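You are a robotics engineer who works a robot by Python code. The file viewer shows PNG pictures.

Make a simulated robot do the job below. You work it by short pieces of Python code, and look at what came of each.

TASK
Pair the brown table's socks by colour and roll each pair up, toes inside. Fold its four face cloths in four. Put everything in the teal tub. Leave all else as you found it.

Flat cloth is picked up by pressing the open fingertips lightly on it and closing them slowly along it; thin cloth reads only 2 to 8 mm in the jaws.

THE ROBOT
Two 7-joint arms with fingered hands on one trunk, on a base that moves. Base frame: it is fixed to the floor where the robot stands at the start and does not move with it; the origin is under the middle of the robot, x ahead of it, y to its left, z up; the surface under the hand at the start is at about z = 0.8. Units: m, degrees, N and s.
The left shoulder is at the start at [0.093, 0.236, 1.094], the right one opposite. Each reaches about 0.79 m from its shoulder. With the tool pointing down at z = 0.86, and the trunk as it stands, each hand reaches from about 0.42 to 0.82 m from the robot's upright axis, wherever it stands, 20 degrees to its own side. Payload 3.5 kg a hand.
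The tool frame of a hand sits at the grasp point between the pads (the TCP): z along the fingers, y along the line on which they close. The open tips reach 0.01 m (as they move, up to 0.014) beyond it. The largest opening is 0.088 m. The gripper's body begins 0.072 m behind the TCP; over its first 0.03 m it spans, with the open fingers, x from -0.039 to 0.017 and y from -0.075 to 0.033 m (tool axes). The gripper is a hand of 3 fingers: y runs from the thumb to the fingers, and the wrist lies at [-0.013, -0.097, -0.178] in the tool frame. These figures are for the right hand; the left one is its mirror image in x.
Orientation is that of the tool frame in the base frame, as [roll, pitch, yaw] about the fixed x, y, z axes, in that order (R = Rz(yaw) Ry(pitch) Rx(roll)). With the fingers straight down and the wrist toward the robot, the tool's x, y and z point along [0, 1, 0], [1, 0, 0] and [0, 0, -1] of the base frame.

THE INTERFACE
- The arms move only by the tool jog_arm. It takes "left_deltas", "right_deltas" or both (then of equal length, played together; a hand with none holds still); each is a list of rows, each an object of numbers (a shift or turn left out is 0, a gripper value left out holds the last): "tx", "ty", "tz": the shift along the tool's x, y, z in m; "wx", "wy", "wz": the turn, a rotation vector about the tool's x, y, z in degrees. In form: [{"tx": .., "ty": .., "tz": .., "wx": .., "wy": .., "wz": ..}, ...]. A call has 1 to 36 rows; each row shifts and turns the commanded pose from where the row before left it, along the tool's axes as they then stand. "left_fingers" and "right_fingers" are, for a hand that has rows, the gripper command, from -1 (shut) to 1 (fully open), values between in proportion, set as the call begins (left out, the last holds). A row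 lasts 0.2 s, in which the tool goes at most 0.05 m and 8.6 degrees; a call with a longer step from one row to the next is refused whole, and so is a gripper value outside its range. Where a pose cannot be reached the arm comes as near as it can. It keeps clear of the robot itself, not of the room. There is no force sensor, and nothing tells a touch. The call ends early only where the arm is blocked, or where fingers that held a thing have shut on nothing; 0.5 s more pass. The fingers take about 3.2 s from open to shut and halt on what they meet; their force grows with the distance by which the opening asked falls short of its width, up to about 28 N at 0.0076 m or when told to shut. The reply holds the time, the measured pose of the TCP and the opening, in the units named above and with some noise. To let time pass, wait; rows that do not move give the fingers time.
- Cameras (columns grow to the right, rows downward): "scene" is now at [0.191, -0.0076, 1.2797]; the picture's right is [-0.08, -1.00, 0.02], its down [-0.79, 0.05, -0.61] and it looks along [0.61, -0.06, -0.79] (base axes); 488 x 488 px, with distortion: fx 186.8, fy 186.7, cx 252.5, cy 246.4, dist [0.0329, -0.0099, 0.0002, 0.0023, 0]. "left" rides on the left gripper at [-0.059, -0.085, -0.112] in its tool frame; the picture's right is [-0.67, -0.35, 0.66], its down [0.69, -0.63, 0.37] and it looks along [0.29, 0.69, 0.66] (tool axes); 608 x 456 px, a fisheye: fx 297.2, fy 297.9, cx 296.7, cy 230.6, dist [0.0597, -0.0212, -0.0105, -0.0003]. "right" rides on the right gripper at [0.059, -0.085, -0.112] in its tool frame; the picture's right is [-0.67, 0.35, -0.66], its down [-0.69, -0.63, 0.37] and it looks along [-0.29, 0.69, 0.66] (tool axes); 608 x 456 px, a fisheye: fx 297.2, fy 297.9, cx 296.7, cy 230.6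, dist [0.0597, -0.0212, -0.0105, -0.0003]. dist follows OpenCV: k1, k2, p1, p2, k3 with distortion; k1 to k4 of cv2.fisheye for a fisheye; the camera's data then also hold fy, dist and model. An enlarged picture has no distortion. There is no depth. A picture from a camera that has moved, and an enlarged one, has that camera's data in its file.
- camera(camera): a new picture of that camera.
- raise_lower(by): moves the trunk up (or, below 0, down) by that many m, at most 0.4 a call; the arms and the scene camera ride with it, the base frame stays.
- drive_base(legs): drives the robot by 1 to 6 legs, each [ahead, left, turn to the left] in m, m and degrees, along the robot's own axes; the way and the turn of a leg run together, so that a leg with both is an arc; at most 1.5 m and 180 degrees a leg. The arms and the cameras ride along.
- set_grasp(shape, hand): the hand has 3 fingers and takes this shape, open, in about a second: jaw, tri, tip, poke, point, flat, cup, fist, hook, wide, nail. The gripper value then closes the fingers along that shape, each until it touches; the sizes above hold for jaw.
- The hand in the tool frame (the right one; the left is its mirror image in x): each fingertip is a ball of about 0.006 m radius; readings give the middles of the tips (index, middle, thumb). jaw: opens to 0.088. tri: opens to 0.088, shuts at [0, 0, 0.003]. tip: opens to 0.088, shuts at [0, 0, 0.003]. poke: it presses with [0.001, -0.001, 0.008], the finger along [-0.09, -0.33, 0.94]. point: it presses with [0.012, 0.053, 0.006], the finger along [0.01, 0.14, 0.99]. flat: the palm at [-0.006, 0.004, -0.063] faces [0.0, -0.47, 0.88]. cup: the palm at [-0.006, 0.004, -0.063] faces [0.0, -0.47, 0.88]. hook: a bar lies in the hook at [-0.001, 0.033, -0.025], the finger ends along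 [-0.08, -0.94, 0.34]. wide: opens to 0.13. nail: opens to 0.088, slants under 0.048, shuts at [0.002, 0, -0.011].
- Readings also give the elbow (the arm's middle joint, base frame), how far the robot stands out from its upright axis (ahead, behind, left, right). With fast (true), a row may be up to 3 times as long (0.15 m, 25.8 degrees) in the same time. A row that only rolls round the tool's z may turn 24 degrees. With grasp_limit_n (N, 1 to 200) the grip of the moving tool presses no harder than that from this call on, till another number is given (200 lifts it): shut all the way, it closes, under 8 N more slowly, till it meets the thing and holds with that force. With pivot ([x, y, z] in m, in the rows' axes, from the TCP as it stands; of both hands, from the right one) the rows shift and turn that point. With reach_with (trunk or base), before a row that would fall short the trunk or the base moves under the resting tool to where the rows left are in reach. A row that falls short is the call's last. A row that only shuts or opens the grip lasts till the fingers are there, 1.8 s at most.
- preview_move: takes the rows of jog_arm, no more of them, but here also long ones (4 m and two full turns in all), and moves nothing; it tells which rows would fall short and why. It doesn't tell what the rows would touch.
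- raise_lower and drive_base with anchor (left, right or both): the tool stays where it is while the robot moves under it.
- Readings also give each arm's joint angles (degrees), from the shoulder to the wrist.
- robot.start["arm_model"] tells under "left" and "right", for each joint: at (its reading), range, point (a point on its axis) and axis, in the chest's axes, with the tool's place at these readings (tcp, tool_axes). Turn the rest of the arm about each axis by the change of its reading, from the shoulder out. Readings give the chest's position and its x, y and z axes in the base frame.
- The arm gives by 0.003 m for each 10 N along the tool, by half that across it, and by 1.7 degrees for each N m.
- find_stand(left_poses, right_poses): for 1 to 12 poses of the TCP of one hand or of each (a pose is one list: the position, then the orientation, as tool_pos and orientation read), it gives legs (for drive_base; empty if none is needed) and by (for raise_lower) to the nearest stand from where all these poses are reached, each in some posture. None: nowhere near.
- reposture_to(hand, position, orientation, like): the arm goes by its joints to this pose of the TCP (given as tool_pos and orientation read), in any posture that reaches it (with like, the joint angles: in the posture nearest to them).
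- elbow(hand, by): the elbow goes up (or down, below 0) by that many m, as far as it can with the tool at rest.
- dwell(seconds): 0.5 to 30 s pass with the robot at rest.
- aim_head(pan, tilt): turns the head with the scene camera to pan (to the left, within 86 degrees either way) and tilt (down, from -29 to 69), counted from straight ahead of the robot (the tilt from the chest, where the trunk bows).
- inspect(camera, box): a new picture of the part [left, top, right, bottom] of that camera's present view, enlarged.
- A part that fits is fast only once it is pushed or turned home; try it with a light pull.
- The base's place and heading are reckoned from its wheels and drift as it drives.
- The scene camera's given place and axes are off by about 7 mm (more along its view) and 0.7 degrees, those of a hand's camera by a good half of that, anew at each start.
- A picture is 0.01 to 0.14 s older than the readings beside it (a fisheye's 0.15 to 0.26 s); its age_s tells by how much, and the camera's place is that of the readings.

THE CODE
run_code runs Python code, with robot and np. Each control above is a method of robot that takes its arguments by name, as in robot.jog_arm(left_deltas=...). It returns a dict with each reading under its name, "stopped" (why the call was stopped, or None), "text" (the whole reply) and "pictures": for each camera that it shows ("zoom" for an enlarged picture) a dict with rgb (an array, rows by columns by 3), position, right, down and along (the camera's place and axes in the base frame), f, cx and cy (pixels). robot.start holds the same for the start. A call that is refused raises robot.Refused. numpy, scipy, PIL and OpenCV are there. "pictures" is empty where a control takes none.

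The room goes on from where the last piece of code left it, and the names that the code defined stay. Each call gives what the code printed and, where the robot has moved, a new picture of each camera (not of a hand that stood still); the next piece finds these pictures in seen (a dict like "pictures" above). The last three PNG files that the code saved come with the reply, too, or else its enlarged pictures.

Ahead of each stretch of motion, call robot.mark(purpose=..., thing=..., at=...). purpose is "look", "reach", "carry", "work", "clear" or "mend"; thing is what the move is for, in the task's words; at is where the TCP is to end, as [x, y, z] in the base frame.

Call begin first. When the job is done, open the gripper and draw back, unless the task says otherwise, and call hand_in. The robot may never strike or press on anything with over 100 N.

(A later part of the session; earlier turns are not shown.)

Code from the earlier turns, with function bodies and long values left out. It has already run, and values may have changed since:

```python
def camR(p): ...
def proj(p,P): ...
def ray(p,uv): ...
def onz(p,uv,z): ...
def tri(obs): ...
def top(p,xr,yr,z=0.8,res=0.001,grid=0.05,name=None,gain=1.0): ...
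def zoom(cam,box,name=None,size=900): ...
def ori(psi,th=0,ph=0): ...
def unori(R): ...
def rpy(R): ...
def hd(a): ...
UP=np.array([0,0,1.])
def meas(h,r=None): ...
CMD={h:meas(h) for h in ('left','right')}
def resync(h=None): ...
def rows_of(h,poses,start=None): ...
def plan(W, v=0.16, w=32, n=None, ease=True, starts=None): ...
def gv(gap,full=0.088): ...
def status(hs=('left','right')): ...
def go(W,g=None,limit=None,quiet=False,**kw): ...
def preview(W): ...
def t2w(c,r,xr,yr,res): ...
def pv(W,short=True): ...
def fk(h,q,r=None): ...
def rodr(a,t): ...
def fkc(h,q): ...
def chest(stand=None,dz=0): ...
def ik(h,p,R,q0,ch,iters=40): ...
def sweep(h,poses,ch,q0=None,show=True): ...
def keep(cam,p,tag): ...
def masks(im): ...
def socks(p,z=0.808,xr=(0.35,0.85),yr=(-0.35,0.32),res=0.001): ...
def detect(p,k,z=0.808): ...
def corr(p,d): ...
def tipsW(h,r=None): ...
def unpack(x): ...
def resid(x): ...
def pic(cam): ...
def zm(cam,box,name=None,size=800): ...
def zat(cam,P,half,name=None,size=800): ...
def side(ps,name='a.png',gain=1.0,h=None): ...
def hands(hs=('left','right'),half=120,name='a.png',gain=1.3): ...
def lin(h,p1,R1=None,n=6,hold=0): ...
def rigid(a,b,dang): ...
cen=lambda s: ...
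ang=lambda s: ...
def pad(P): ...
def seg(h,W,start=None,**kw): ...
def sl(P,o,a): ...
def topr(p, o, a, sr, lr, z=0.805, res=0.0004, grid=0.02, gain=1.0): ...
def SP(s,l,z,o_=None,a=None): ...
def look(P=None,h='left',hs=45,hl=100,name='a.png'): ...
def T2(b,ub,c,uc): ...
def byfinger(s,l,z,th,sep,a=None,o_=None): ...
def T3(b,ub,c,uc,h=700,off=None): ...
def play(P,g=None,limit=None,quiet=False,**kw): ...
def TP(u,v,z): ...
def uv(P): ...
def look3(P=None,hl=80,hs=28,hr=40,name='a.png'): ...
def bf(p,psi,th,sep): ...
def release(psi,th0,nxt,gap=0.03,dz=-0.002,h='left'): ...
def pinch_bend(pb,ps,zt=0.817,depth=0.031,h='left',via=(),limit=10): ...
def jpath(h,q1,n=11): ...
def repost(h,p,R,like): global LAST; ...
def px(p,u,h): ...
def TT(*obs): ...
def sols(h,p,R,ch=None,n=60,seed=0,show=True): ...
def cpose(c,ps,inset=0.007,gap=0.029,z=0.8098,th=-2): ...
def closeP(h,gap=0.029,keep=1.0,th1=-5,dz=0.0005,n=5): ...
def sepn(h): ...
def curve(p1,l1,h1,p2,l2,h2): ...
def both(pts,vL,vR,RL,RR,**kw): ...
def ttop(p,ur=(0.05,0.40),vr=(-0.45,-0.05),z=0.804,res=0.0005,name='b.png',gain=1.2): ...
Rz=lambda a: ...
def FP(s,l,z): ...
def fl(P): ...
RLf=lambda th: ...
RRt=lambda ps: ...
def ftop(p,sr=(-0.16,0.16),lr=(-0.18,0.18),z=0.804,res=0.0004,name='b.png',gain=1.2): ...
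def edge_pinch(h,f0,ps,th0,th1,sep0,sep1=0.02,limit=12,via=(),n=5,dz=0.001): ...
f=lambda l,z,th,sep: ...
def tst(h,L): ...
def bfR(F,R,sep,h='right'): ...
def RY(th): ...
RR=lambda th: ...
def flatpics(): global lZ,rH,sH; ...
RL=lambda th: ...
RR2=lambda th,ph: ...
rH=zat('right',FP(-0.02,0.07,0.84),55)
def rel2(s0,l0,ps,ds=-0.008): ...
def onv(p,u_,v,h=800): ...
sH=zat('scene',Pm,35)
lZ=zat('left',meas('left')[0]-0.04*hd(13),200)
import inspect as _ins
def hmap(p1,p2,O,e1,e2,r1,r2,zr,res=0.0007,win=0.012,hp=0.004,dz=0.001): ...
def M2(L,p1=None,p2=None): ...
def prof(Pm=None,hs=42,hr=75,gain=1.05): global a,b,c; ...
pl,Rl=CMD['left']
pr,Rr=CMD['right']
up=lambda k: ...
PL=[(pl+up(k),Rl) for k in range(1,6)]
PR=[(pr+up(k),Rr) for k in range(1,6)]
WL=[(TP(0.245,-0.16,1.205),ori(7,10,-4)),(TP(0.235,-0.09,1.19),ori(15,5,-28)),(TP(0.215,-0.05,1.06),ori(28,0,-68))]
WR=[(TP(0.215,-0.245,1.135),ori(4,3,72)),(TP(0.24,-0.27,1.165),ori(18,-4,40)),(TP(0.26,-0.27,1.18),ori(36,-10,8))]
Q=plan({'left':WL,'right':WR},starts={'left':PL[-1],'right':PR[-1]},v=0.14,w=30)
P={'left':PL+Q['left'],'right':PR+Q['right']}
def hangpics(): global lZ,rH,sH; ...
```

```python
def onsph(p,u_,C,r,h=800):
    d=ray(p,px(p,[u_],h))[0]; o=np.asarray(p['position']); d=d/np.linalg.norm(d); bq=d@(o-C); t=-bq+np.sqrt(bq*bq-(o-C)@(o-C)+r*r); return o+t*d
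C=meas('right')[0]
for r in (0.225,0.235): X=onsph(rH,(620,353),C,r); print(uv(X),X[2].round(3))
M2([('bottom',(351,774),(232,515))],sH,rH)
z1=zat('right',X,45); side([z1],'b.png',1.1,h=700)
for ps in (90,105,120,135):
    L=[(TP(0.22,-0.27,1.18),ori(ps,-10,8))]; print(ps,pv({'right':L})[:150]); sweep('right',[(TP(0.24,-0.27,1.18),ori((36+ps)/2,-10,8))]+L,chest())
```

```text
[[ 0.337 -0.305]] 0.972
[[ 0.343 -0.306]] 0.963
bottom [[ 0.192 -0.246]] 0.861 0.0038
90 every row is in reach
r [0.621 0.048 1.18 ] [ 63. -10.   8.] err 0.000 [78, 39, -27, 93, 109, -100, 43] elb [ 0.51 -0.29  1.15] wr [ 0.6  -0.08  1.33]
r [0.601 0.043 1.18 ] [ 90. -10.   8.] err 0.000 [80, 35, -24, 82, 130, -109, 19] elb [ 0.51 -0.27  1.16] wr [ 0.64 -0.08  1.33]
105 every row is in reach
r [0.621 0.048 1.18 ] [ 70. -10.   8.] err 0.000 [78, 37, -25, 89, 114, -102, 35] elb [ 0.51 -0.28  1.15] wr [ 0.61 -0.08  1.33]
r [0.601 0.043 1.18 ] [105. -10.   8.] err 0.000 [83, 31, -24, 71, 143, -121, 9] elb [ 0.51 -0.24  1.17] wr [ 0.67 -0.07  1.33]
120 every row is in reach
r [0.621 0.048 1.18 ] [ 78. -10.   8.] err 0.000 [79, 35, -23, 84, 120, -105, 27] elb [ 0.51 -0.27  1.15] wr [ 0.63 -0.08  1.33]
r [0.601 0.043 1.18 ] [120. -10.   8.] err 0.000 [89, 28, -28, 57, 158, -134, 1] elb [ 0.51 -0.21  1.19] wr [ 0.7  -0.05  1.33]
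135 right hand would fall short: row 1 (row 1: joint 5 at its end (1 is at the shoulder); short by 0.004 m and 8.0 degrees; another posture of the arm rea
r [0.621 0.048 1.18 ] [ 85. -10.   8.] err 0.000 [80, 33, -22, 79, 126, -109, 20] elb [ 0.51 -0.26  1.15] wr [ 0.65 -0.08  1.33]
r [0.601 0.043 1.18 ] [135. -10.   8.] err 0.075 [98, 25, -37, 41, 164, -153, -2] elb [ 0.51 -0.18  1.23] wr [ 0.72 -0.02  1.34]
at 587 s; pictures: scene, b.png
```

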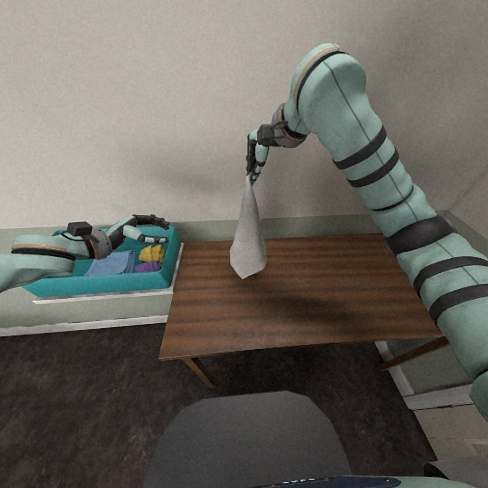

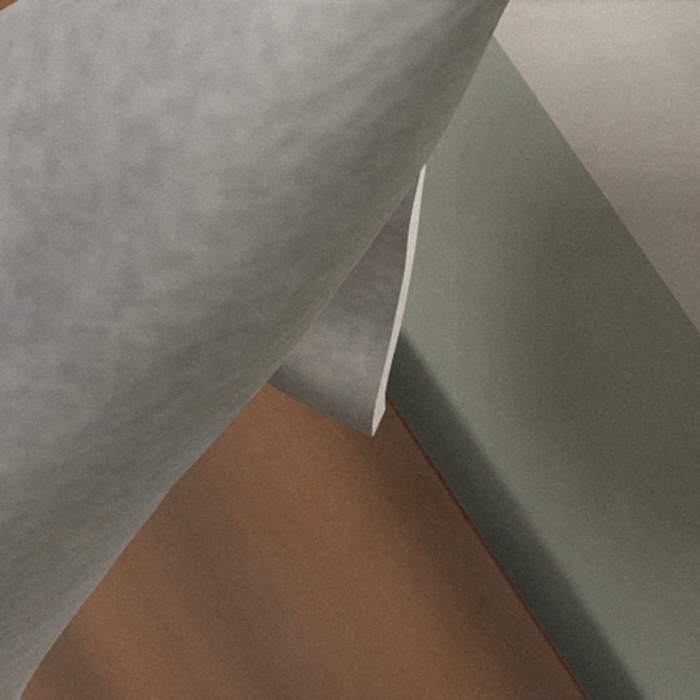

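```python
for ps,ph in ((70,-35),(85,-40),(85,-50),(100,-50)):
    L=[(TP(0.27,-0.275,1.18),ori((36+ps)/2,-10,(8+ph)/2)),(TP(0.28,-0.28,1.18),ori(ps,-10,ph))]; print(ps,ph,pv({'right':L})[:150]); sweep('right',L,chest())
```

```text
70 -35 every row is in reach
r [0.651 0.05  1.18 ] [ 53. -10. -14.] err 0.000 [86, 41, -41, 99, 90, -101, 55] elb [ 0.51 -0.28  1.19] wr [ 0.55 -0.03  1.34]
r [0.662 0.047 1.18 ] [ 70. -10. -35.] err 0.000 [85, 44, -45, 105, 78, -92, 34] elb [ 0.51 -0.3   1.19] wr [ 0.53 -0.04  1.31]
85 -40 every row is in reach
r [0.651 0.05  1.18 ] [ 61. -10. -16.] err 0.000 [84, 40, -37, 99, 90, -100, 45] elb [ 0.51 -0.28  1.18] wr [ 0.56 -0.04  1.33]
r [0.662 0.047 1.18 ] [ 85. -10. -40.] err 0.000 [77, 43, -35, 106, 79, -85, 12] elb [ 0.51 -0.3   1.15] wr [ 0.55 -0.06  1.31]
85 -50 every row is in reach
r [0.651 0.05  1.18 ] [ 61. -10. -21.] err 0.000 [85, 41, -40, 101, 87, -101, 46] elb [ 0.51 -0.28  1.19] wr [ 0.54 -0.03  1.33]
r [0.662 0.047 1.18 ] [ 85. -10. -50.] err 0.000 [76, 44, -39, 112, 67, -83, 14] elb [ 0.5  -0.31  1.15] wr [ 0.52 -0.06  1.29]
100 -50 every row is in reach
r [0.651 0.05  1.18 ] [ 68. -10. -21.] err 0.000 [82, 39, -34, 100, 89, -99, 35] elb [ 0.51 -0.28  1.17] wr [ 0.56 -0.05  1.33]
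r [0.662 0.047 1.18 ] [100. -10. -50.] err 0.000 [69, 41, -28, 108, 80, -77, -13] elb [ 0.5  -0.31  1.12] wr [ 0.56 -0.09  1.29]
at 587 s; pictures: scene
```

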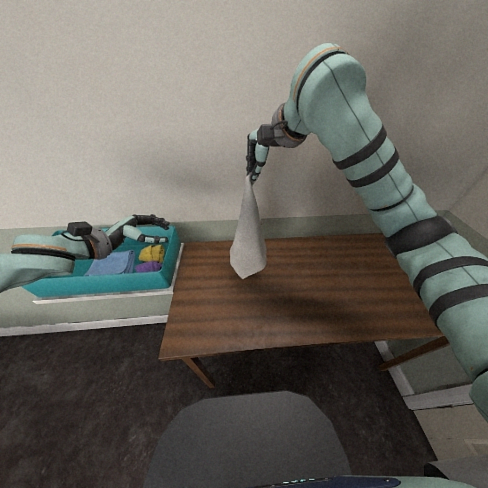

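```python
L=[(TP(0.265,-0.275,1.18),ori(60,-10,-20)),(TP(0.27,-0.28,1.18),ori(85,-10,-46))]
robot.mark(purpose='mend',thing='white face cloth',at=L[-1][0].tolist())
go({'right':L},v=0.1,w=27,limit=12); print(sepn('right'))
```

```text
right pos [0.6512 0.0446 1.1799] ypr [ 84.9 -10.1 -46.2] err mm [-0.9 -0.3 -0.1] deg 0.2 gap 0.0 tips [[0.0063, 0.0029, 0.0041], [-0.0107, 0.0005, 0.0042], [-0.0003, -0.007, 0.0032]] elb [0.502, -0.282, 1.108] q [70, 35, -26, 113, 72, -97, 12]
t 589.7 stopped None
wall 13 s
(array([11.9, 12.9]), 0.0)
at 590 s; pictures: scene, right
```

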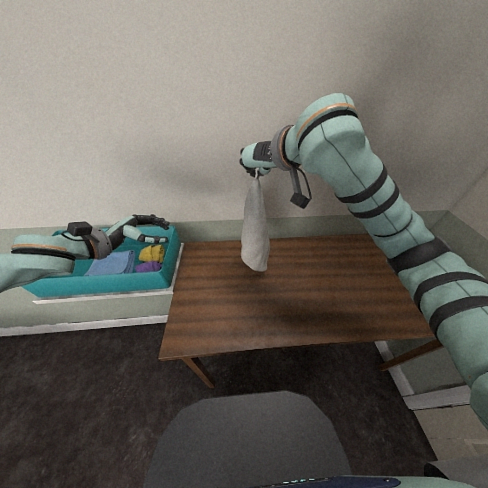

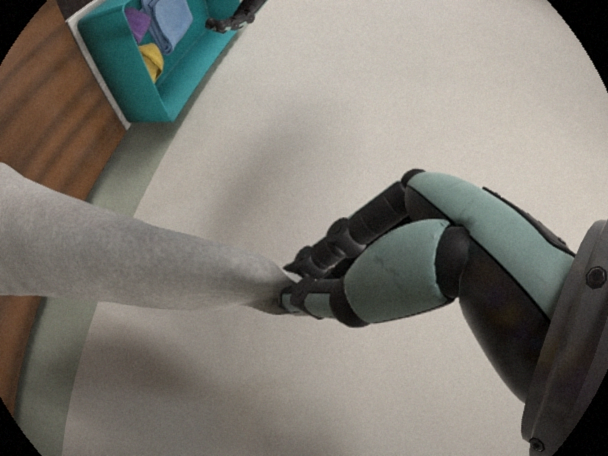

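```python
hangpics(); print(sepn('right'))
```

```text
(array([11.9, 12.9]), 0.0)
at 592 s; pictures: a.png, b.png
```

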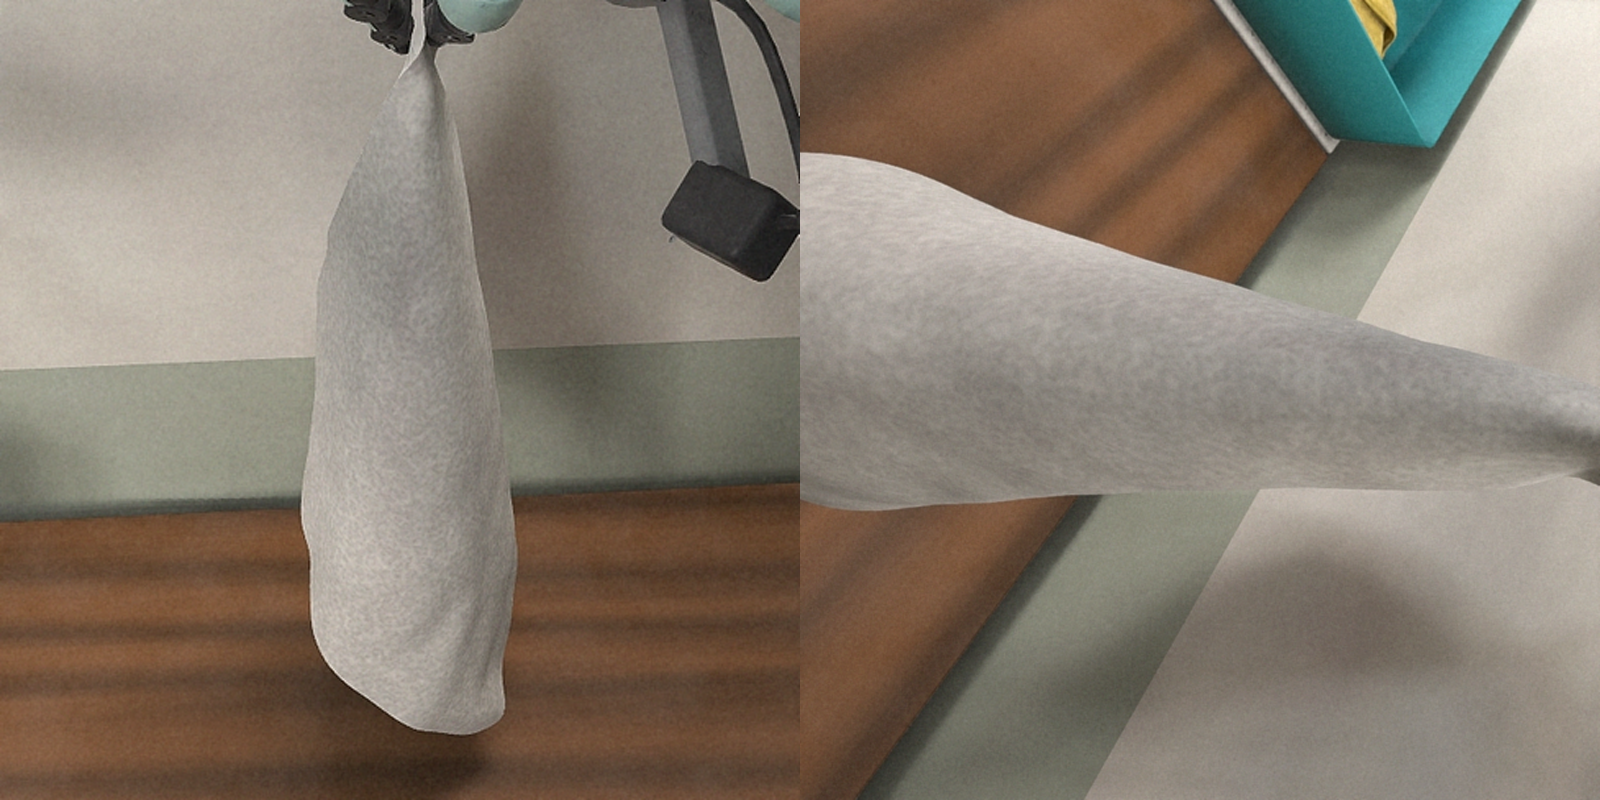

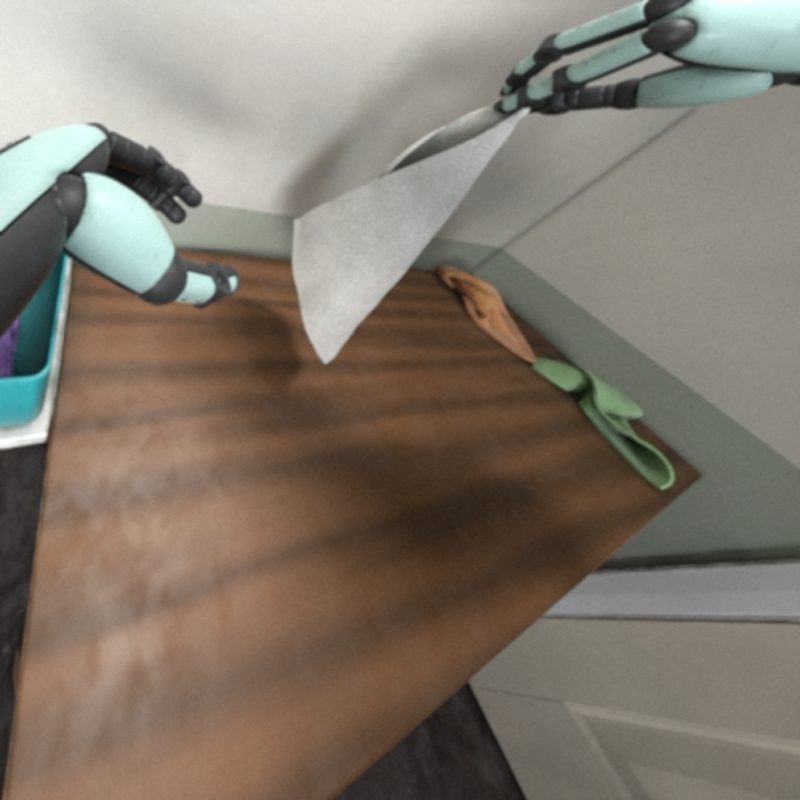

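```python
C=meas('right')[0]
for r in (0.225,0.235): X=onsph(lZ,(294,220),C,r); print(uv(X),X[2].round(3),uv(C))
for ps,ph in ((130,-46),(145,-46),(160,-46)):
    L=[(TP(0.25,-0.28,1.18),ori((85+ps)/2,-10,-46)),(TP(0.23,-0.28,1.18),ori(ps,-10,ph))]; print(ps,ph,pv({'right':L})[:150]); sweep('right',L,chest())
for ps in (-30,-15):
    R_=ori(ps,0,-72); G=TP(0.26,-0.22,0.985)
    L=[(G-0.1*R_[:,2],R_),(G,R_)]; print(ps,pv({'left':L})[:150]); sweep('left',L,chest())
```

```text
[[ 0.351 -0.262]] 0.971 [[ 0.269 -0.28 ]]
[[ 0.361 -0.273]] 0.964 [[ 0.269 -0.28 ]]
130 -46 every row is in reach
r [0.633 0.04  1.18 ] [108. -10. -46.] err 0.000 [67, 40, -22, 109, 93, -82, -18] elb [ 0.49 -0.32  1.11] wr [ 0.55 -0.11  1.29]
r [0.613 0.036 1.18 ] [130. -10. -46.] err 0.000 [66, 38, -16, 100, 119, -89, -42] elb [ 0.49 -0.31  1.1 ] wr [ 0.6  -0.13  1.29]
145 -46 every row is in reach
r [0.633 0.04  1.18 ] [115. -10. -46.] err 0.000 [66, 40, -20, 105, 101, -82, -28] elb [ 0.49 -0.32  1.1 ] wr [ 0.57 -0.12  1.29]
r [0.613 0.036 1.18 ] [145. -10. -46.] err 0.000 [68, 32, -11, 88, 134, -106, -51] elb [ 0.5  -0.28  1.09] wr [ 0.64 -0.13  1.29]
160 -46 every row is in reach
r [0.633 0.04  1.18 ] [123. -10. -46.] err 0.000 [66, 38, -18, 100, 110, -85, -38] elb [ 0.49 -0.31  1.1 ] wr [ 0.6  -0.12  1.29]
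r [0.613 0.036 1.18 ] [160. -10. -46.] err 0.000 [73, 29, -12, 74, 151, -123, -57] elb [ 0.5  -0.25  1.12] wr [ 0.68 -0.12  1.29]
-30 left hand would fall short: row 1 (row 1: the arm is stretched; short by 0.008 m and 3.0 degrees; another posture of the arm reaches the last pose; wi
l [0.676 0.183 1.016] [-30.   0. -72.] err 0.018 [84, 28, -92, 19, -26, 100, 123] elb [0.39 0.32 1.13] wr [0.66 0.38 1.07]
l [0.629 0.101 0.985] [-30.   0. -72.] err 0.000 [84, 36, -97, 51, -10, 71, 128] elb [0.37 0.35 1.14] wr [0.63 0.3  1.03]
-15 every row is in reach
l [0.653 0.193 1.016] [-15.   0. -72.] err 0.000 [87, 49, -104, 58, 4, 64, 129] elb [0.34 0.4  1.18] wr [0.6  0.39 1.06]
l [0.629 0.101 0.985] [-15.   0. -72.] err 0.000 [87, 46, -103, 74, 17, 44, 124] elb [0.35 0.39 1.17] wr [0.58 0.29 1.03]
at 592 s; pictures: scene
```

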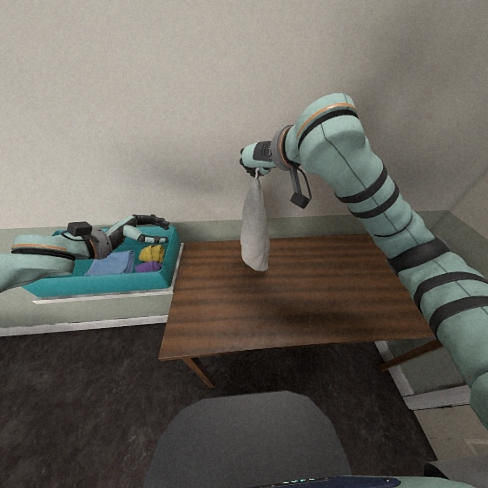

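```python
L=[(TP(0.25,-0.285,1.18),ori(120,-10,-46)),(TP(0.225,-0.29,1.18),ori(155,-10,-46))]
robot.mark(purpose='mend',thing='white face cloth',at=L[-1][0].tolist())
t=pv({'right':L}); print(t[:100])
go({'right':L},v=0.1,w=27,limit=12); print(sepn('right'))
```

```text
every row is in reach
right pos [0.6095 0.0247 1.1804] ypr [154.9  -9.9 -46.3] err mm [-1.  -0.3  0.4] deg 0.3 gap 0.0 tips [[0.0063, 0.0029, 0.0041], [-0.0107, 0.0005, 0.0042], [-0.0003, -0.006, 0.0028]] elb [0.502, -0.293, 1.117] q [71, 36, -16, 83, 148, -110, -59]
t 595.1 stopped None
wall 12 s
(array([11.2, 12.3]), 0.0)
at 595 s; pictures: scene, right
```

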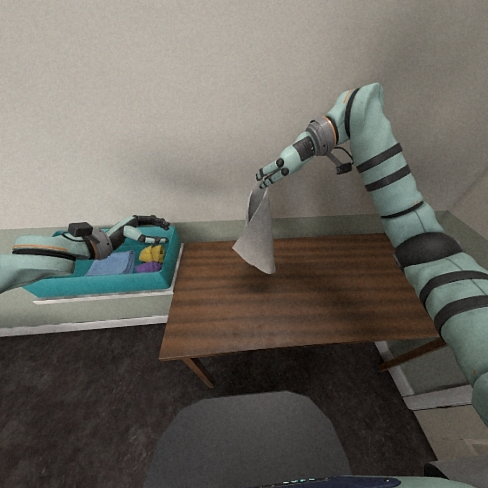

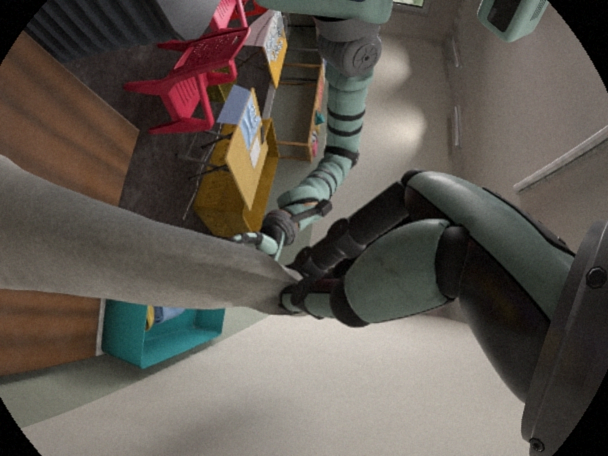

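```python
hangpics(); print(sepn('right'))
```

```text
(array([11.2, 12.3]), 0.0)
at 595 s; pictures: a.png, b.png
```

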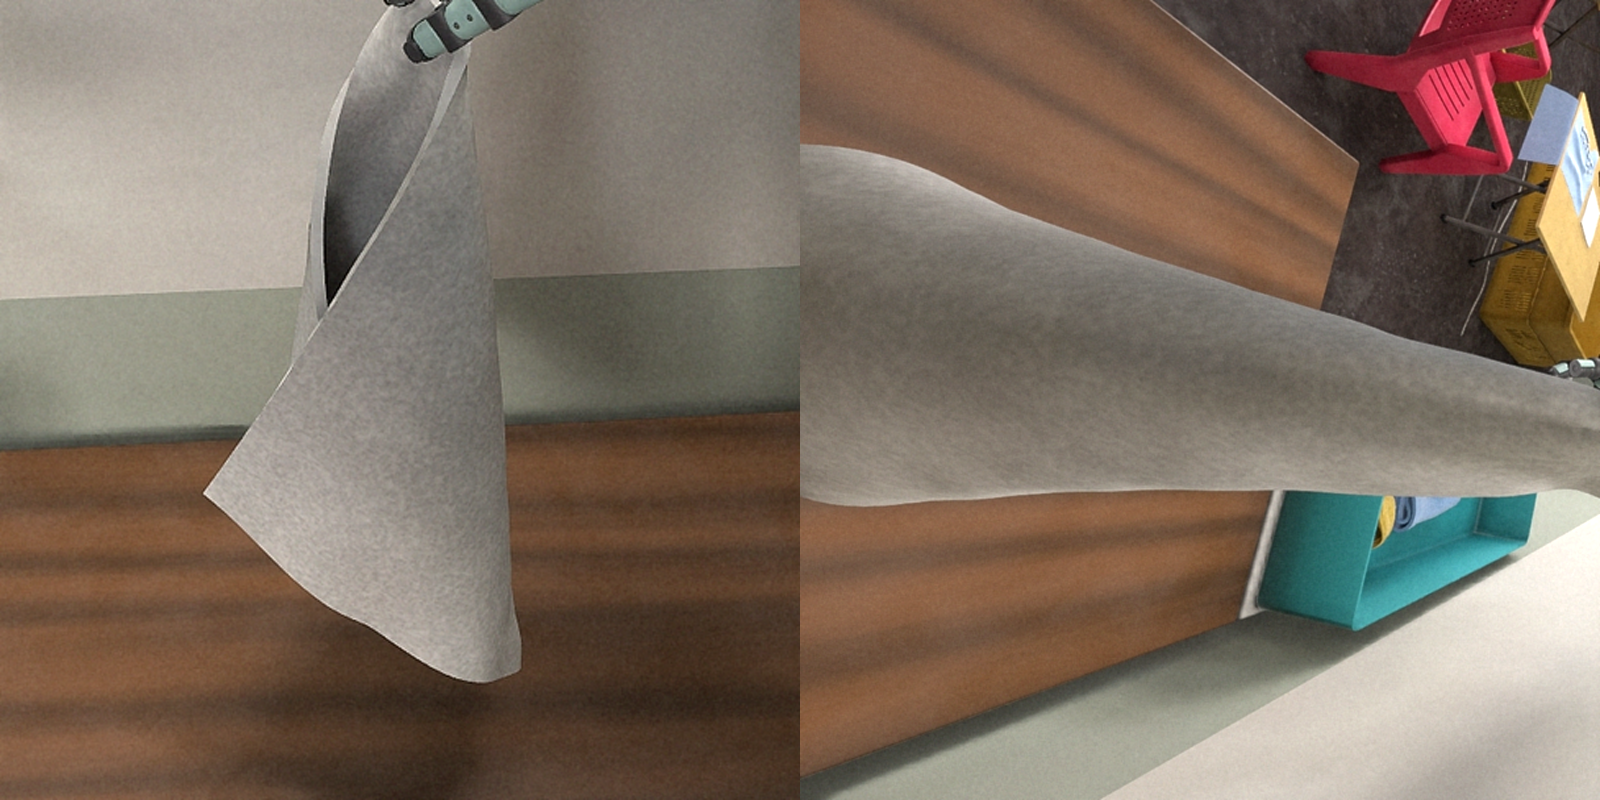

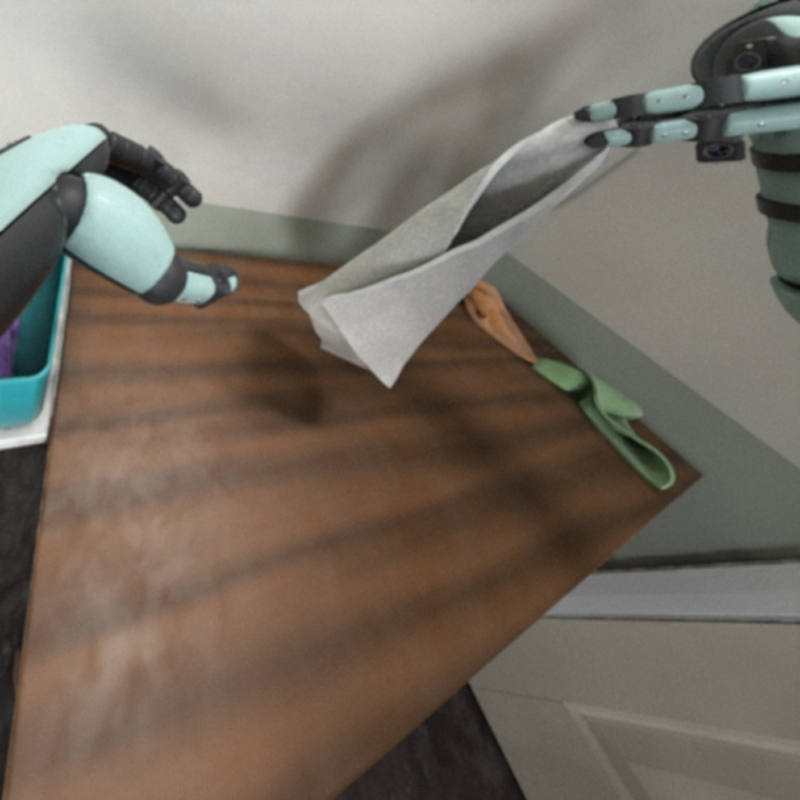

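```python
sH=zat('scene',TP(0.23,-0.23,0.98),30); lZ=zat('left',TP(0.23,-0.23,0.98),65); side([sH,lZ],'a.png',1.05,h=800)
```

```text
at 595 s; pictures: a.png
```

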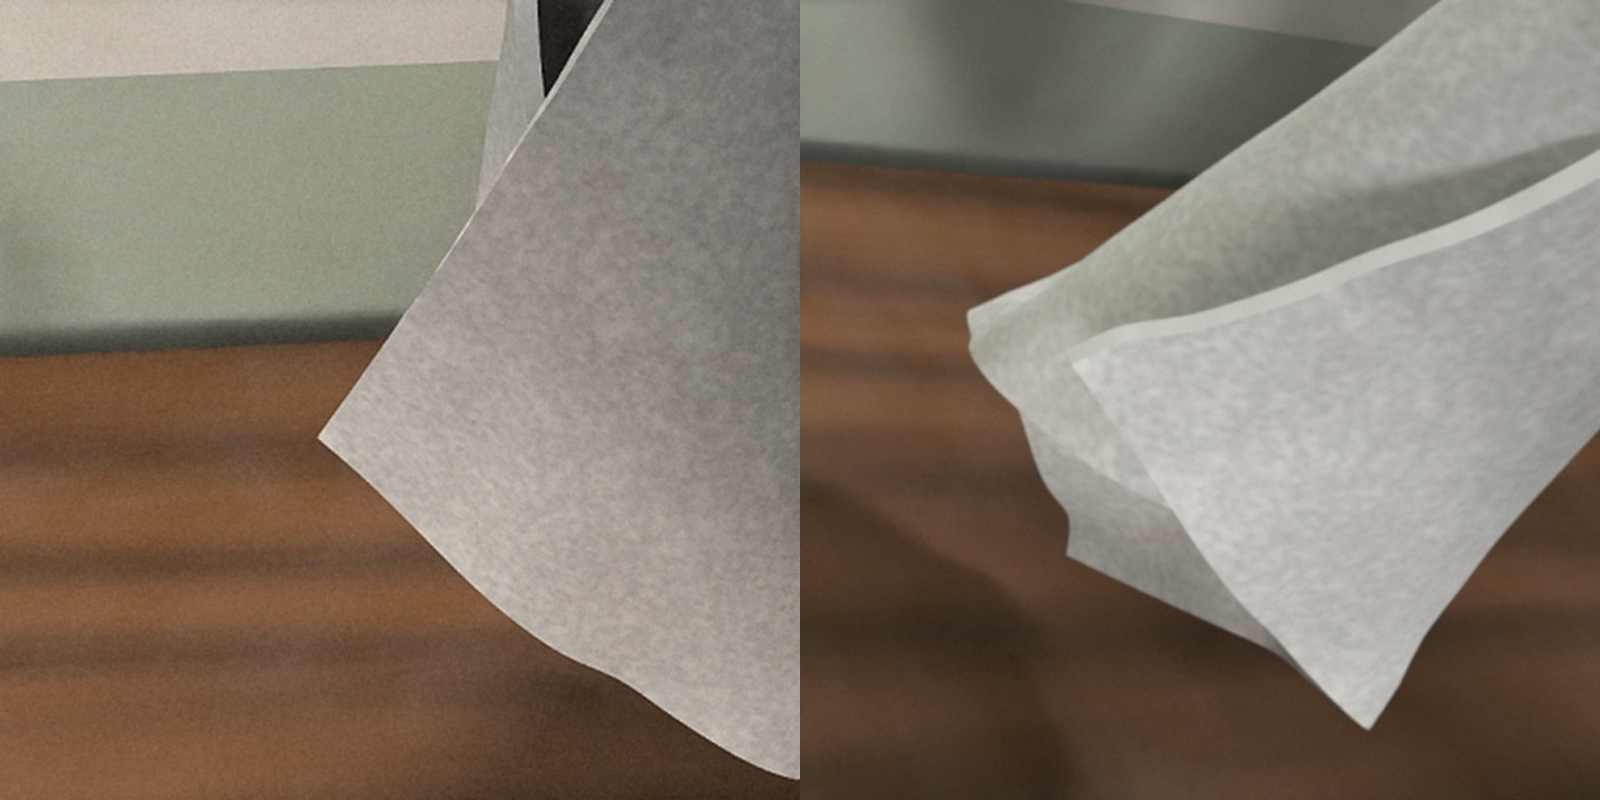

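```python
Kc,e=TT((sH,(318,437),800),(lZ,(272,361),800)); print(uv(Kc),Kc[2].round(4),e)
E1=curve(sH,[(380,348),(440,263),(520,145)],800,lZ,[(272,361),(330,340),(430,325),(520,295),(650,240),(800,165)],800); print(uv(E1[:,:3]),E1[:,2:].round(4))
E2=curve(sH,[(390,502),(460,570),(560,655)],800,lZ,[(272,361),(330,445),(400,545),(480,645),(567,728)],800); print(uv(E2[:,:3]),E2[:,2:].round(4))
d1=E1[0,:3]-Kc; d2=E2[0,:3]-Kc; d1/=np.linalg.norm(d1); d2/=np.linalg.norm(d2); nrm=np.cross(d1,d2); nrm/=np.linalg.norm(nrm)
print('normal heading',np.degrees(np.arctan2(nrm[1],nrm[0])),nrm.round(2),'diag',((d1+d2)/np.linalg.norm(d1+d2)).round(2))
```

```text
[[ 0.225 -0.211]] 0.978 0.00026156429498233564
[[ 0.213 -0.226]
 [ 0.209 -0.239]
 [ 0.21  -0.255]] [[1.0156 0.    ]
 [1.0422 0.    ]
 [1.0681 0.0019]]
[[ 0.213 -0.226]
 [ 0.201 -0.24 ]
 [ 0.186 -0.261]] [[0.9678 0.    ]
 [0.9581 0.    ]
 [0.9454 0.0001]]
normal heading -24.80818370383764 [ 0.91 -0.42  0.  ] diag [-0.4  -0.87  0.3 ]
at 595 s; pictures: none, as the robot has not moved
```

```python
dg=(d1+d2)/np.linalg.norm(d1+d2); G=Kc+0.022*dg+0.003*UP
for ps,ph in ((-5,-68),(-10,-60),(5,-70)):
    R_=ori(ps,0,ph); print('--',ps,ph,uv(G),G[2].round(3)); sols('left',G,R_) if 'sols' in globals() else None
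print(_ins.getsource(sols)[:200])
```

```text
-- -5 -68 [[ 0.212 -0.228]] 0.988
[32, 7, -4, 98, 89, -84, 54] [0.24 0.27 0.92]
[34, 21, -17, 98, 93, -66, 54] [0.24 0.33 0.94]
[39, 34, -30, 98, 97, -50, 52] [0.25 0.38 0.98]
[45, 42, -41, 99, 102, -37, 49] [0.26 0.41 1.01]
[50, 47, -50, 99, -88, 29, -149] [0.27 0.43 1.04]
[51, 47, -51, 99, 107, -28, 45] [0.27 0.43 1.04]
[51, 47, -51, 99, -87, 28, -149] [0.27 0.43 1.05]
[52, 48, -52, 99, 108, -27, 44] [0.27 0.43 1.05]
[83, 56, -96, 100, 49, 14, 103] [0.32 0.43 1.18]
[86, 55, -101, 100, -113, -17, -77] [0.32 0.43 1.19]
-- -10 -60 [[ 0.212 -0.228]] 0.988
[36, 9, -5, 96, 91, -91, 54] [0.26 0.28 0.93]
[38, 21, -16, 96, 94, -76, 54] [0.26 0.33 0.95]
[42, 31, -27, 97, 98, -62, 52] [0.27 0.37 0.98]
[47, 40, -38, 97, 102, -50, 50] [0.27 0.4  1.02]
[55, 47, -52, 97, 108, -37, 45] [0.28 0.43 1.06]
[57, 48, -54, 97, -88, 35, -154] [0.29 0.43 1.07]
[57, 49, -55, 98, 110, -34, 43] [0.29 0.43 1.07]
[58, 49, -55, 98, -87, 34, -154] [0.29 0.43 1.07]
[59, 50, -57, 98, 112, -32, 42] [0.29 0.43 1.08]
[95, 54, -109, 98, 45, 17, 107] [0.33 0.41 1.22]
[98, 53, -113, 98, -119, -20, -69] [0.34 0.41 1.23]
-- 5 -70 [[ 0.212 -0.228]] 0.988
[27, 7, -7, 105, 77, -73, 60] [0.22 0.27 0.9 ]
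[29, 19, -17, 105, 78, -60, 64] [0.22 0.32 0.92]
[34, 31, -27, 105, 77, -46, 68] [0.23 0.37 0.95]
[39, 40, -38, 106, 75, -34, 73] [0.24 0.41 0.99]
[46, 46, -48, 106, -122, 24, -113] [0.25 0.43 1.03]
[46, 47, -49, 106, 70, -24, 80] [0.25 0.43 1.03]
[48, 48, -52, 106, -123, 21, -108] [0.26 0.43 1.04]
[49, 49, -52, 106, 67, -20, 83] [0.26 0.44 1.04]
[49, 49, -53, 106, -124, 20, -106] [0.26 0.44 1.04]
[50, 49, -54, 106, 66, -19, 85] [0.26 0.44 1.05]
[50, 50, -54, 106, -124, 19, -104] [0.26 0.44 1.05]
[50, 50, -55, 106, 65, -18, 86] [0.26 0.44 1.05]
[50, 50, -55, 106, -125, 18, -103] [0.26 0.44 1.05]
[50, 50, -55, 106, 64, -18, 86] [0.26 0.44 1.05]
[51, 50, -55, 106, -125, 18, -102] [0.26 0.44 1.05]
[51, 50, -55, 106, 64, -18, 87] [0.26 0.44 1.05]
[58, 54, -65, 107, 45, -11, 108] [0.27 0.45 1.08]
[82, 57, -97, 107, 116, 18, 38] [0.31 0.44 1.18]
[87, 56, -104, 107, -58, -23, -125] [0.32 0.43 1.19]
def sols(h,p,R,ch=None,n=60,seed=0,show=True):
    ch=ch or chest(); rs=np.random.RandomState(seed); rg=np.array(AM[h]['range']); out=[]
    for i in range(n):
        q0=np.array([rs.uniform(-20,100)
at 595 s; pictures: none, as the robot has not moved
```

```python
R_=ori(-6,0,-68); S0=G-0.085*R_[:,2]
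q1,e,pts=ik('left',S0,R_,[36,30,-20,100,92,-64,56],chest()); print(q1.round(0),e,pts[3].round(2)); jpath('left',q1,6)
```

```text
[ 38.  30. -11.  93. 109. -73.  50.] 1.3371917096107387e-14 [0.25 0.37 0.97]
0.0 [0.541 0.256 1.063] [ 22.  -0. -66.] elb [0.14 0.51 1.18]
0.2 [0.58  0.246 1.058] [ 23.  -3. -63.] elb [0.18 0.5  1.14]
0.4 [0.604 0.232 1.048] [ 21.  -1. -60.] elb [0.2  0.48 1.09]
0.6 [0.613 0.212 1.035] [ 16.   1. -60.] elb [0.23 0.46 1.04]
0.8 [0.608 0.187 1.024] [  6.   3. -62.] elb [0.24 0.42 1.  ]
1.0 [0.592 0.161 1.019] [ -6.   0. -68.] elb [0.25 0.37 0.97]
at 595 s; pictures: none, as the robot has not moved
```

```python
robot.mark(purpose='reach',thing='white face cloth',at=G.tolist())
repost('left',S0,R_,q1)
go({'left':[(G,R_)]},v=0.07,g={'left':gv(0.032)})
T=tipsW('left'); print(uv(T),T[:,2].round(4))
a=zat('scene',G,28); b=zat('left',G,110); side([a,b],'a.png',1.05,h=800)
```

```text
left pos [0.5924 0.1608 1.0198] ypr [ -5.9  -0.1 -67.8] err mm [ 0.4 -0.6  0.4] deg 0.2 gap 0.0402 tips [[-0.0051, 0.0263, 0.0032], [0.0085, 0.0264, 0.0028], [0.0001, -0.0261, 0.0036]] elb [0.245, 0.442, 1.04] q [45, 50, -34, 95, 122, -48, 39]
t 597.0 stopped None
left pos [0.5841 0.083  0.9875] ypr [ -5.9   0.  -67.8] err mm [ 0.3 -0.  -0.1] deg 0.2 gap 0.0305 tips [[-0.0044, 0.0224, 0.0041], [0.0083, 0.0221, 0.0023], [-0.0001, -0.0222, 0.0031]] elb [0.263, 0.419, 1.024] q [47, 44, -44, 99, 104, -36, 48]
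t 599.0 stopped None
wall 9 s
[[ 0.232 -0.24 ]
 [ 0.234 -0.234]
 [ 0.19  -0.223]] [0.99   0.9789 0.9864]
at 599 s; pictures: scene, left, a.png
```

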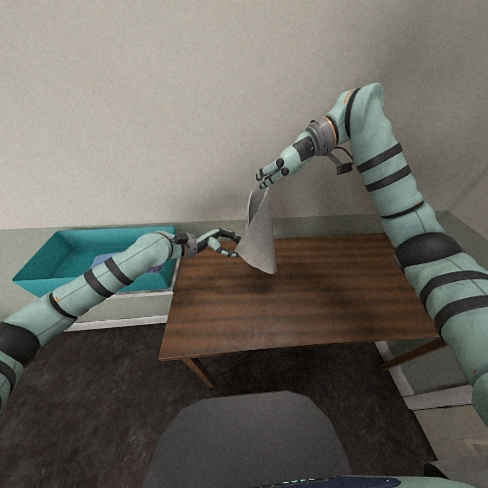

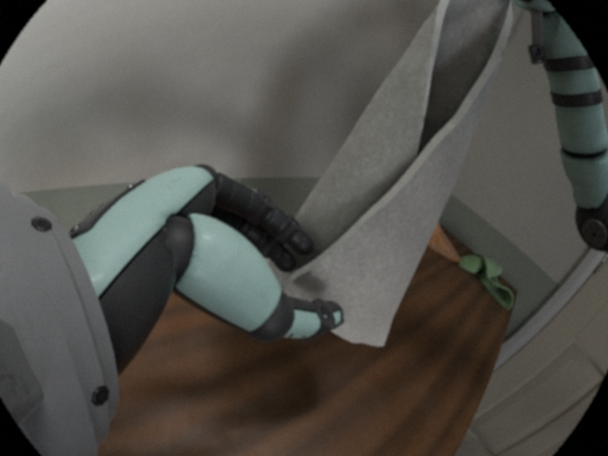

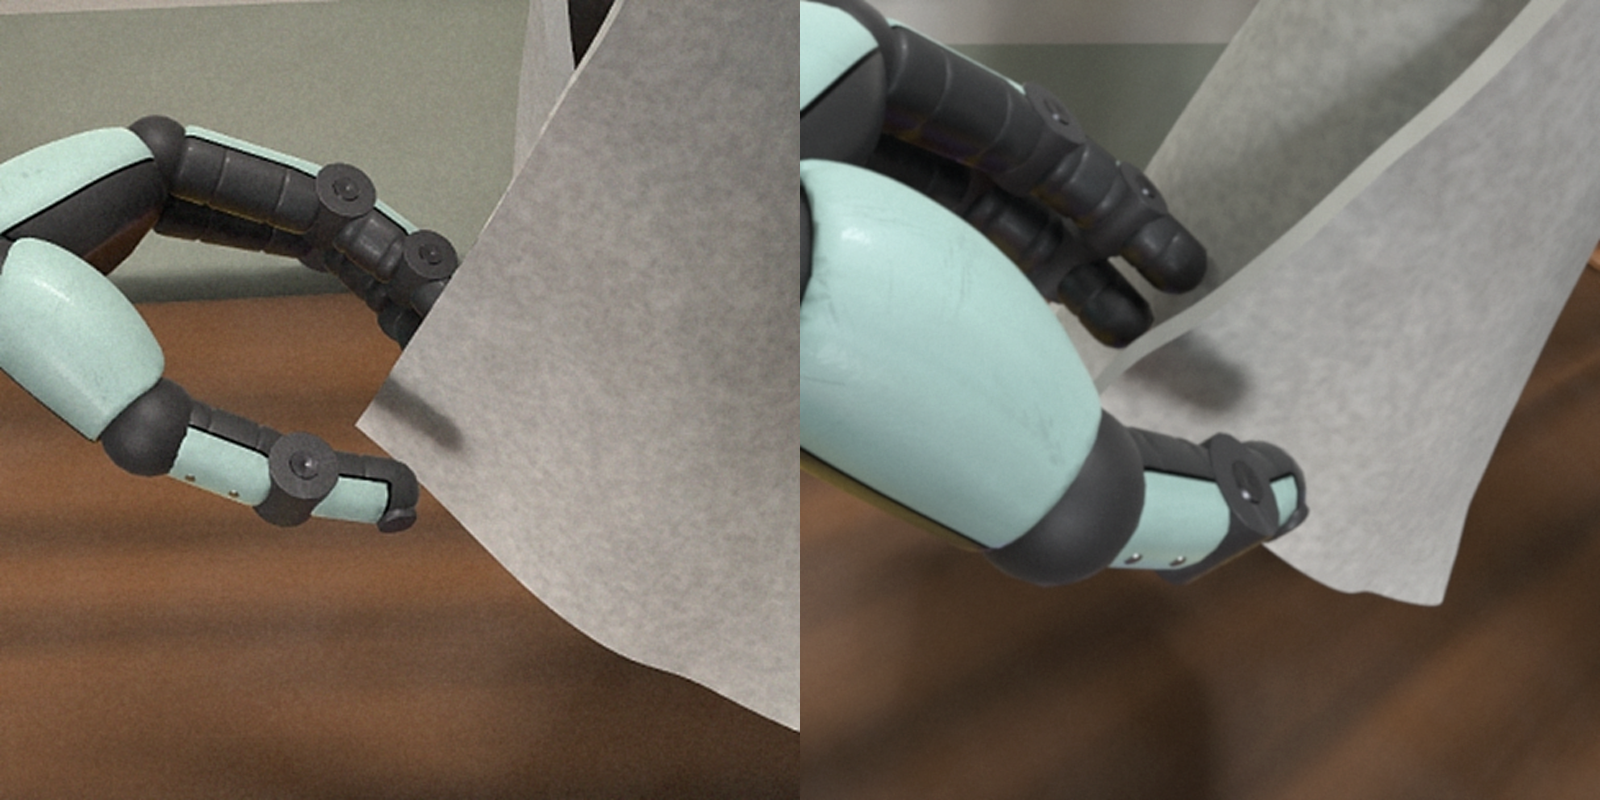

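```python
play({'left':lin('left',CMD['left'][0],n=1,hold=4)},g={'left':-1},limit=12); print(sepn('left'))
RL=lambda th:RY(th)@ori(16,0,-14)
RR=lambda th:RY(th)@ori(36,0,5)
pl,Rl=CMD['left']; pr,Rr=CMD['right']; el,er=FP(-0.05,-0.108,1.07),FP(-0.05,0.108,1.07)
W={'left':[((pl+el)/2,ori(5,0,-44)),(el,RL(0))],'right':[((pr+er)/2+UP*0.01,ori(95,-6,-24)),(er,RR(0))]}
P=plan(W,v=0.1,w=30); print(len(P['left']),pv(P)[:300])
s=sweep('left',P['left'][::4]+P['left'][-1:],chest()); s=sweep('right',P['right'][::4]+P['right'][-1:],chest())
```

```text
left pos [0.584  0.0832 0.9876] ypr [ -6.    0.  -67.8] err mm [0.2 0.2 0. ] deg 0.2 gap 0.0 tips [[-0.0076, 0.0031, 0.004], [0.009, 0.003, 0.0041], [-0.0008, -0.0084, 0.004]] elb [0.263, 0.419, 1.024] q [47, 44, -44, 99, 104, -36, 48]
t 603.0 stopped None
wall 15 s
(array([13.4, 15. ]), 0.0)
22 every row is in reach
l [0.581 0.084 0.99 ] [ -5.   0. -67.] err 0.000 [45, 42, -41, 100, 101, -39, 51] elb [0.26 0.41 1.02] wr [0.5  0.26 1.05]
l [0.558 0.089 1.006] [ -1.   1. -57.] err 0.000 [49, 50, -45, 112, 80, -42, 78] elb [0.26 0.44 1.05] wr [0.47 0.25 1.09]
l [0.536 0.095 1.022] [  3.   0. -48.] err 0.000 [51, 53, -43, 123, 71, -58, 97] elb [0.26 0.45 1.07] wr [0.43 0.23 1.13]
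l [0.515 0.1   1.038] [  7.   0. -38.] err 0.000 [56, 52, -42, 130, 74, -80, 111] elb [0.27 0.45 1.08] wr [0.4  0.21 1.17]
l [0.493 0.106 1.053] [ 11.   1. -27.] err 0.000 [67, 53, -47, 135, 83, -99, 127] elb [0.3  0.44 1.13] wr [0.38 0.18 1.21]
l [0.473 0.111 1.068] [ 15.   0. -15.] err 0.000 [93, 58, -68, 137, 93, -101, 141] elb [0.32 0.43 1.24] wr [0.36 0.14 1.24]
l [0.47  0.111 1.07 ] [ 16.   0. -14.] err 0.000 [101, 59, -76, 138, 92, -96, 142] elb [0.31 0.42 1.27] wr [0.36 0.14 1.24]
r [0.61  0.023 1.178] [152. -10. -45.] err 0.000 [69, 32, -11, 84, 144, -115, -52] elb [ 0.5  -0.28  1.1 ] wr [ 0.66 -0.14  1.29]
r [0.605 0.003 1.162] [128. -11. -36.] err 0.000 [64, 40, -14, 99, 127, -100, -34] elb [ 0.49 -0.32  1.09] wr [ 0.61 -0.15  1.29]
r [ 0.6   -0.015  1.144] [105.  -8. -27.] err 0.000 [65, 50, -22, 111, 113, -90, -9] elb [ 0.48 -0.36  1.12] wr [ 0.56 -0.15  1.29]
r [ 0.595 -0.034  1.123] [ 82.  -7. -18.] err 0.000 [67, 58, -31, 117, 104, -86, 19] elb [ 0.47 -0.39  1.15] wr [ 0.54 -0.15  1.28]
r [ 0.59  -0.052  1.099] [60. -6. -6.] err 0.000 [69, 64, -38, 121, 99, -85, 45] elb [ 0.46 -0.41  1.17] wr [ 0.53 -0.15  1.27]
r [ 0.585 -0.069  1.073] [39. -1.  4.] err 0.000 [71, 68, -46, 123, 97, -86, 71] elb [ 0.46 -0.42  1.18] wr [ 0.52 -0.15  1.25]
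r [ 0.584 -0.072  1.07 ] [36.  0.  5.] err 0.000 [73, 70, -49, 123, 97, -85, 74] elb [ 0.46 -0.43  1.19] wr [ 0.52 -0.15  1.25]
at 603 s; pictures: scene, left
```

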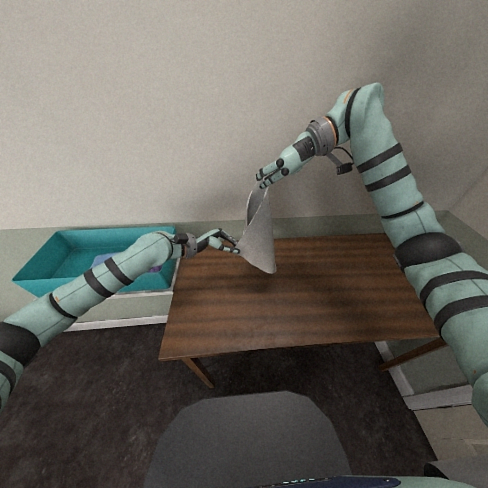

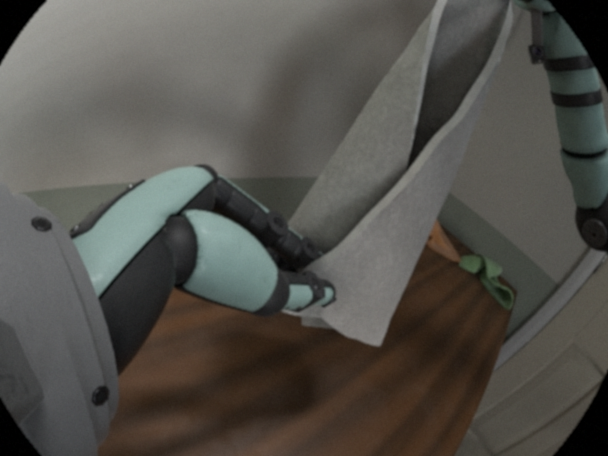

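```python
W={'left':[((pl+el)/2+UP*0.02,ori(5,0,-44)),(el,RL(0))],'right':[((pr+er)/2+UP*0.025,ori(95,-6,-24)),(er,RR(0))]}
robot.mark(purpose='work',thing='white face cloth',at=er.tolist())
go(W,v=0.1,w=30,limit=12); print(sepn('left'),sepn('right'))
```

```text
left pos [0.4701 0.1114 1.0699] ypr [ 15.8  -0.1 -14. ] err mm [ 0.1 -0.1 -0.1] deg 0.2 gap 0.0 tips [[-0.0076, 0.0031, 0.004], [0.0093, 0.004, 0.0039], [-0.0008, -0.0089, 0.0044]] elb [0.323, 0.423, 1.233] q [91, 57, -65, 138, 96, -107, 144]
right pos [ 0.5833 -0.0721  1.0699] ypr [35.9  0.2  4.9] err mm [-1.1 -0.4 -0.1] deg 0.2 gap 0.0 tips [[0.0063, 0.0029, 0.0041], [-0.0107, 0.0005, 0.0042], [-0.0003, -0.006, 0.0028]] elb [0.459, -0.42, 1.165] q [67, 66, -40, 124, 98, -93, 76]
t 608.7 stopped None
wall 22 s
(array([13.8, 16.4]), 0.0) (array([11.2, 12.3]), 0.0)
at 609 s; pictures: scene, right, left
```

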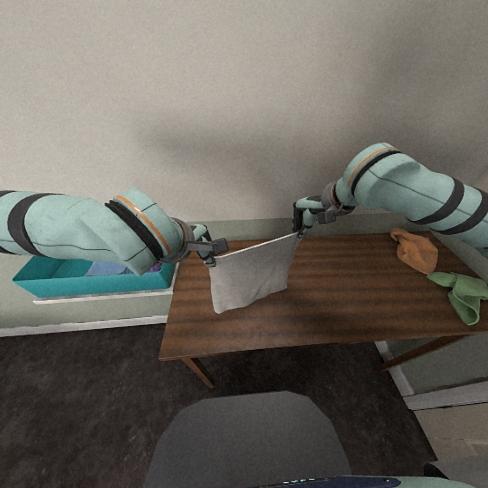

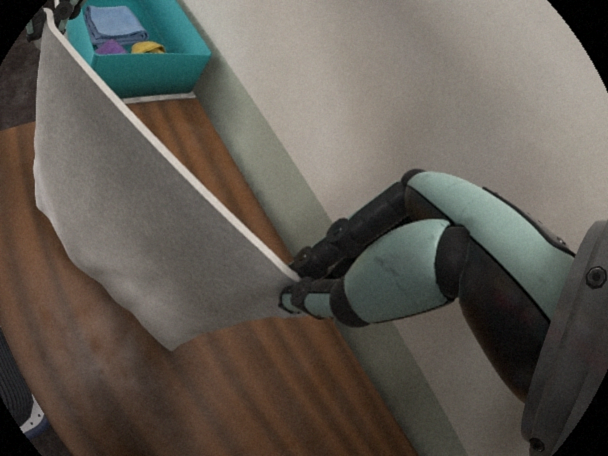

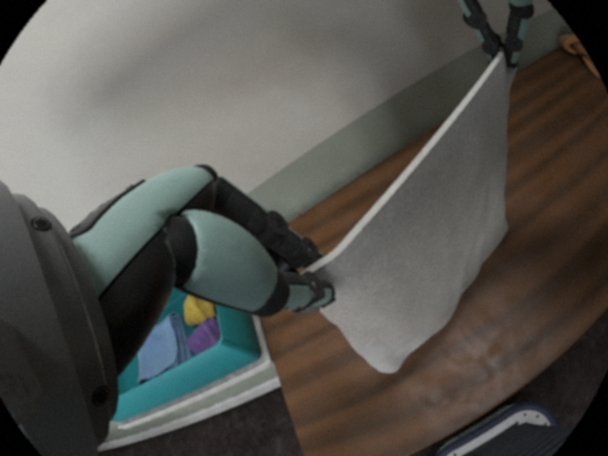

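```python
flatpics()
```

```text
at 611 s; pictures: a.png, b.png
```

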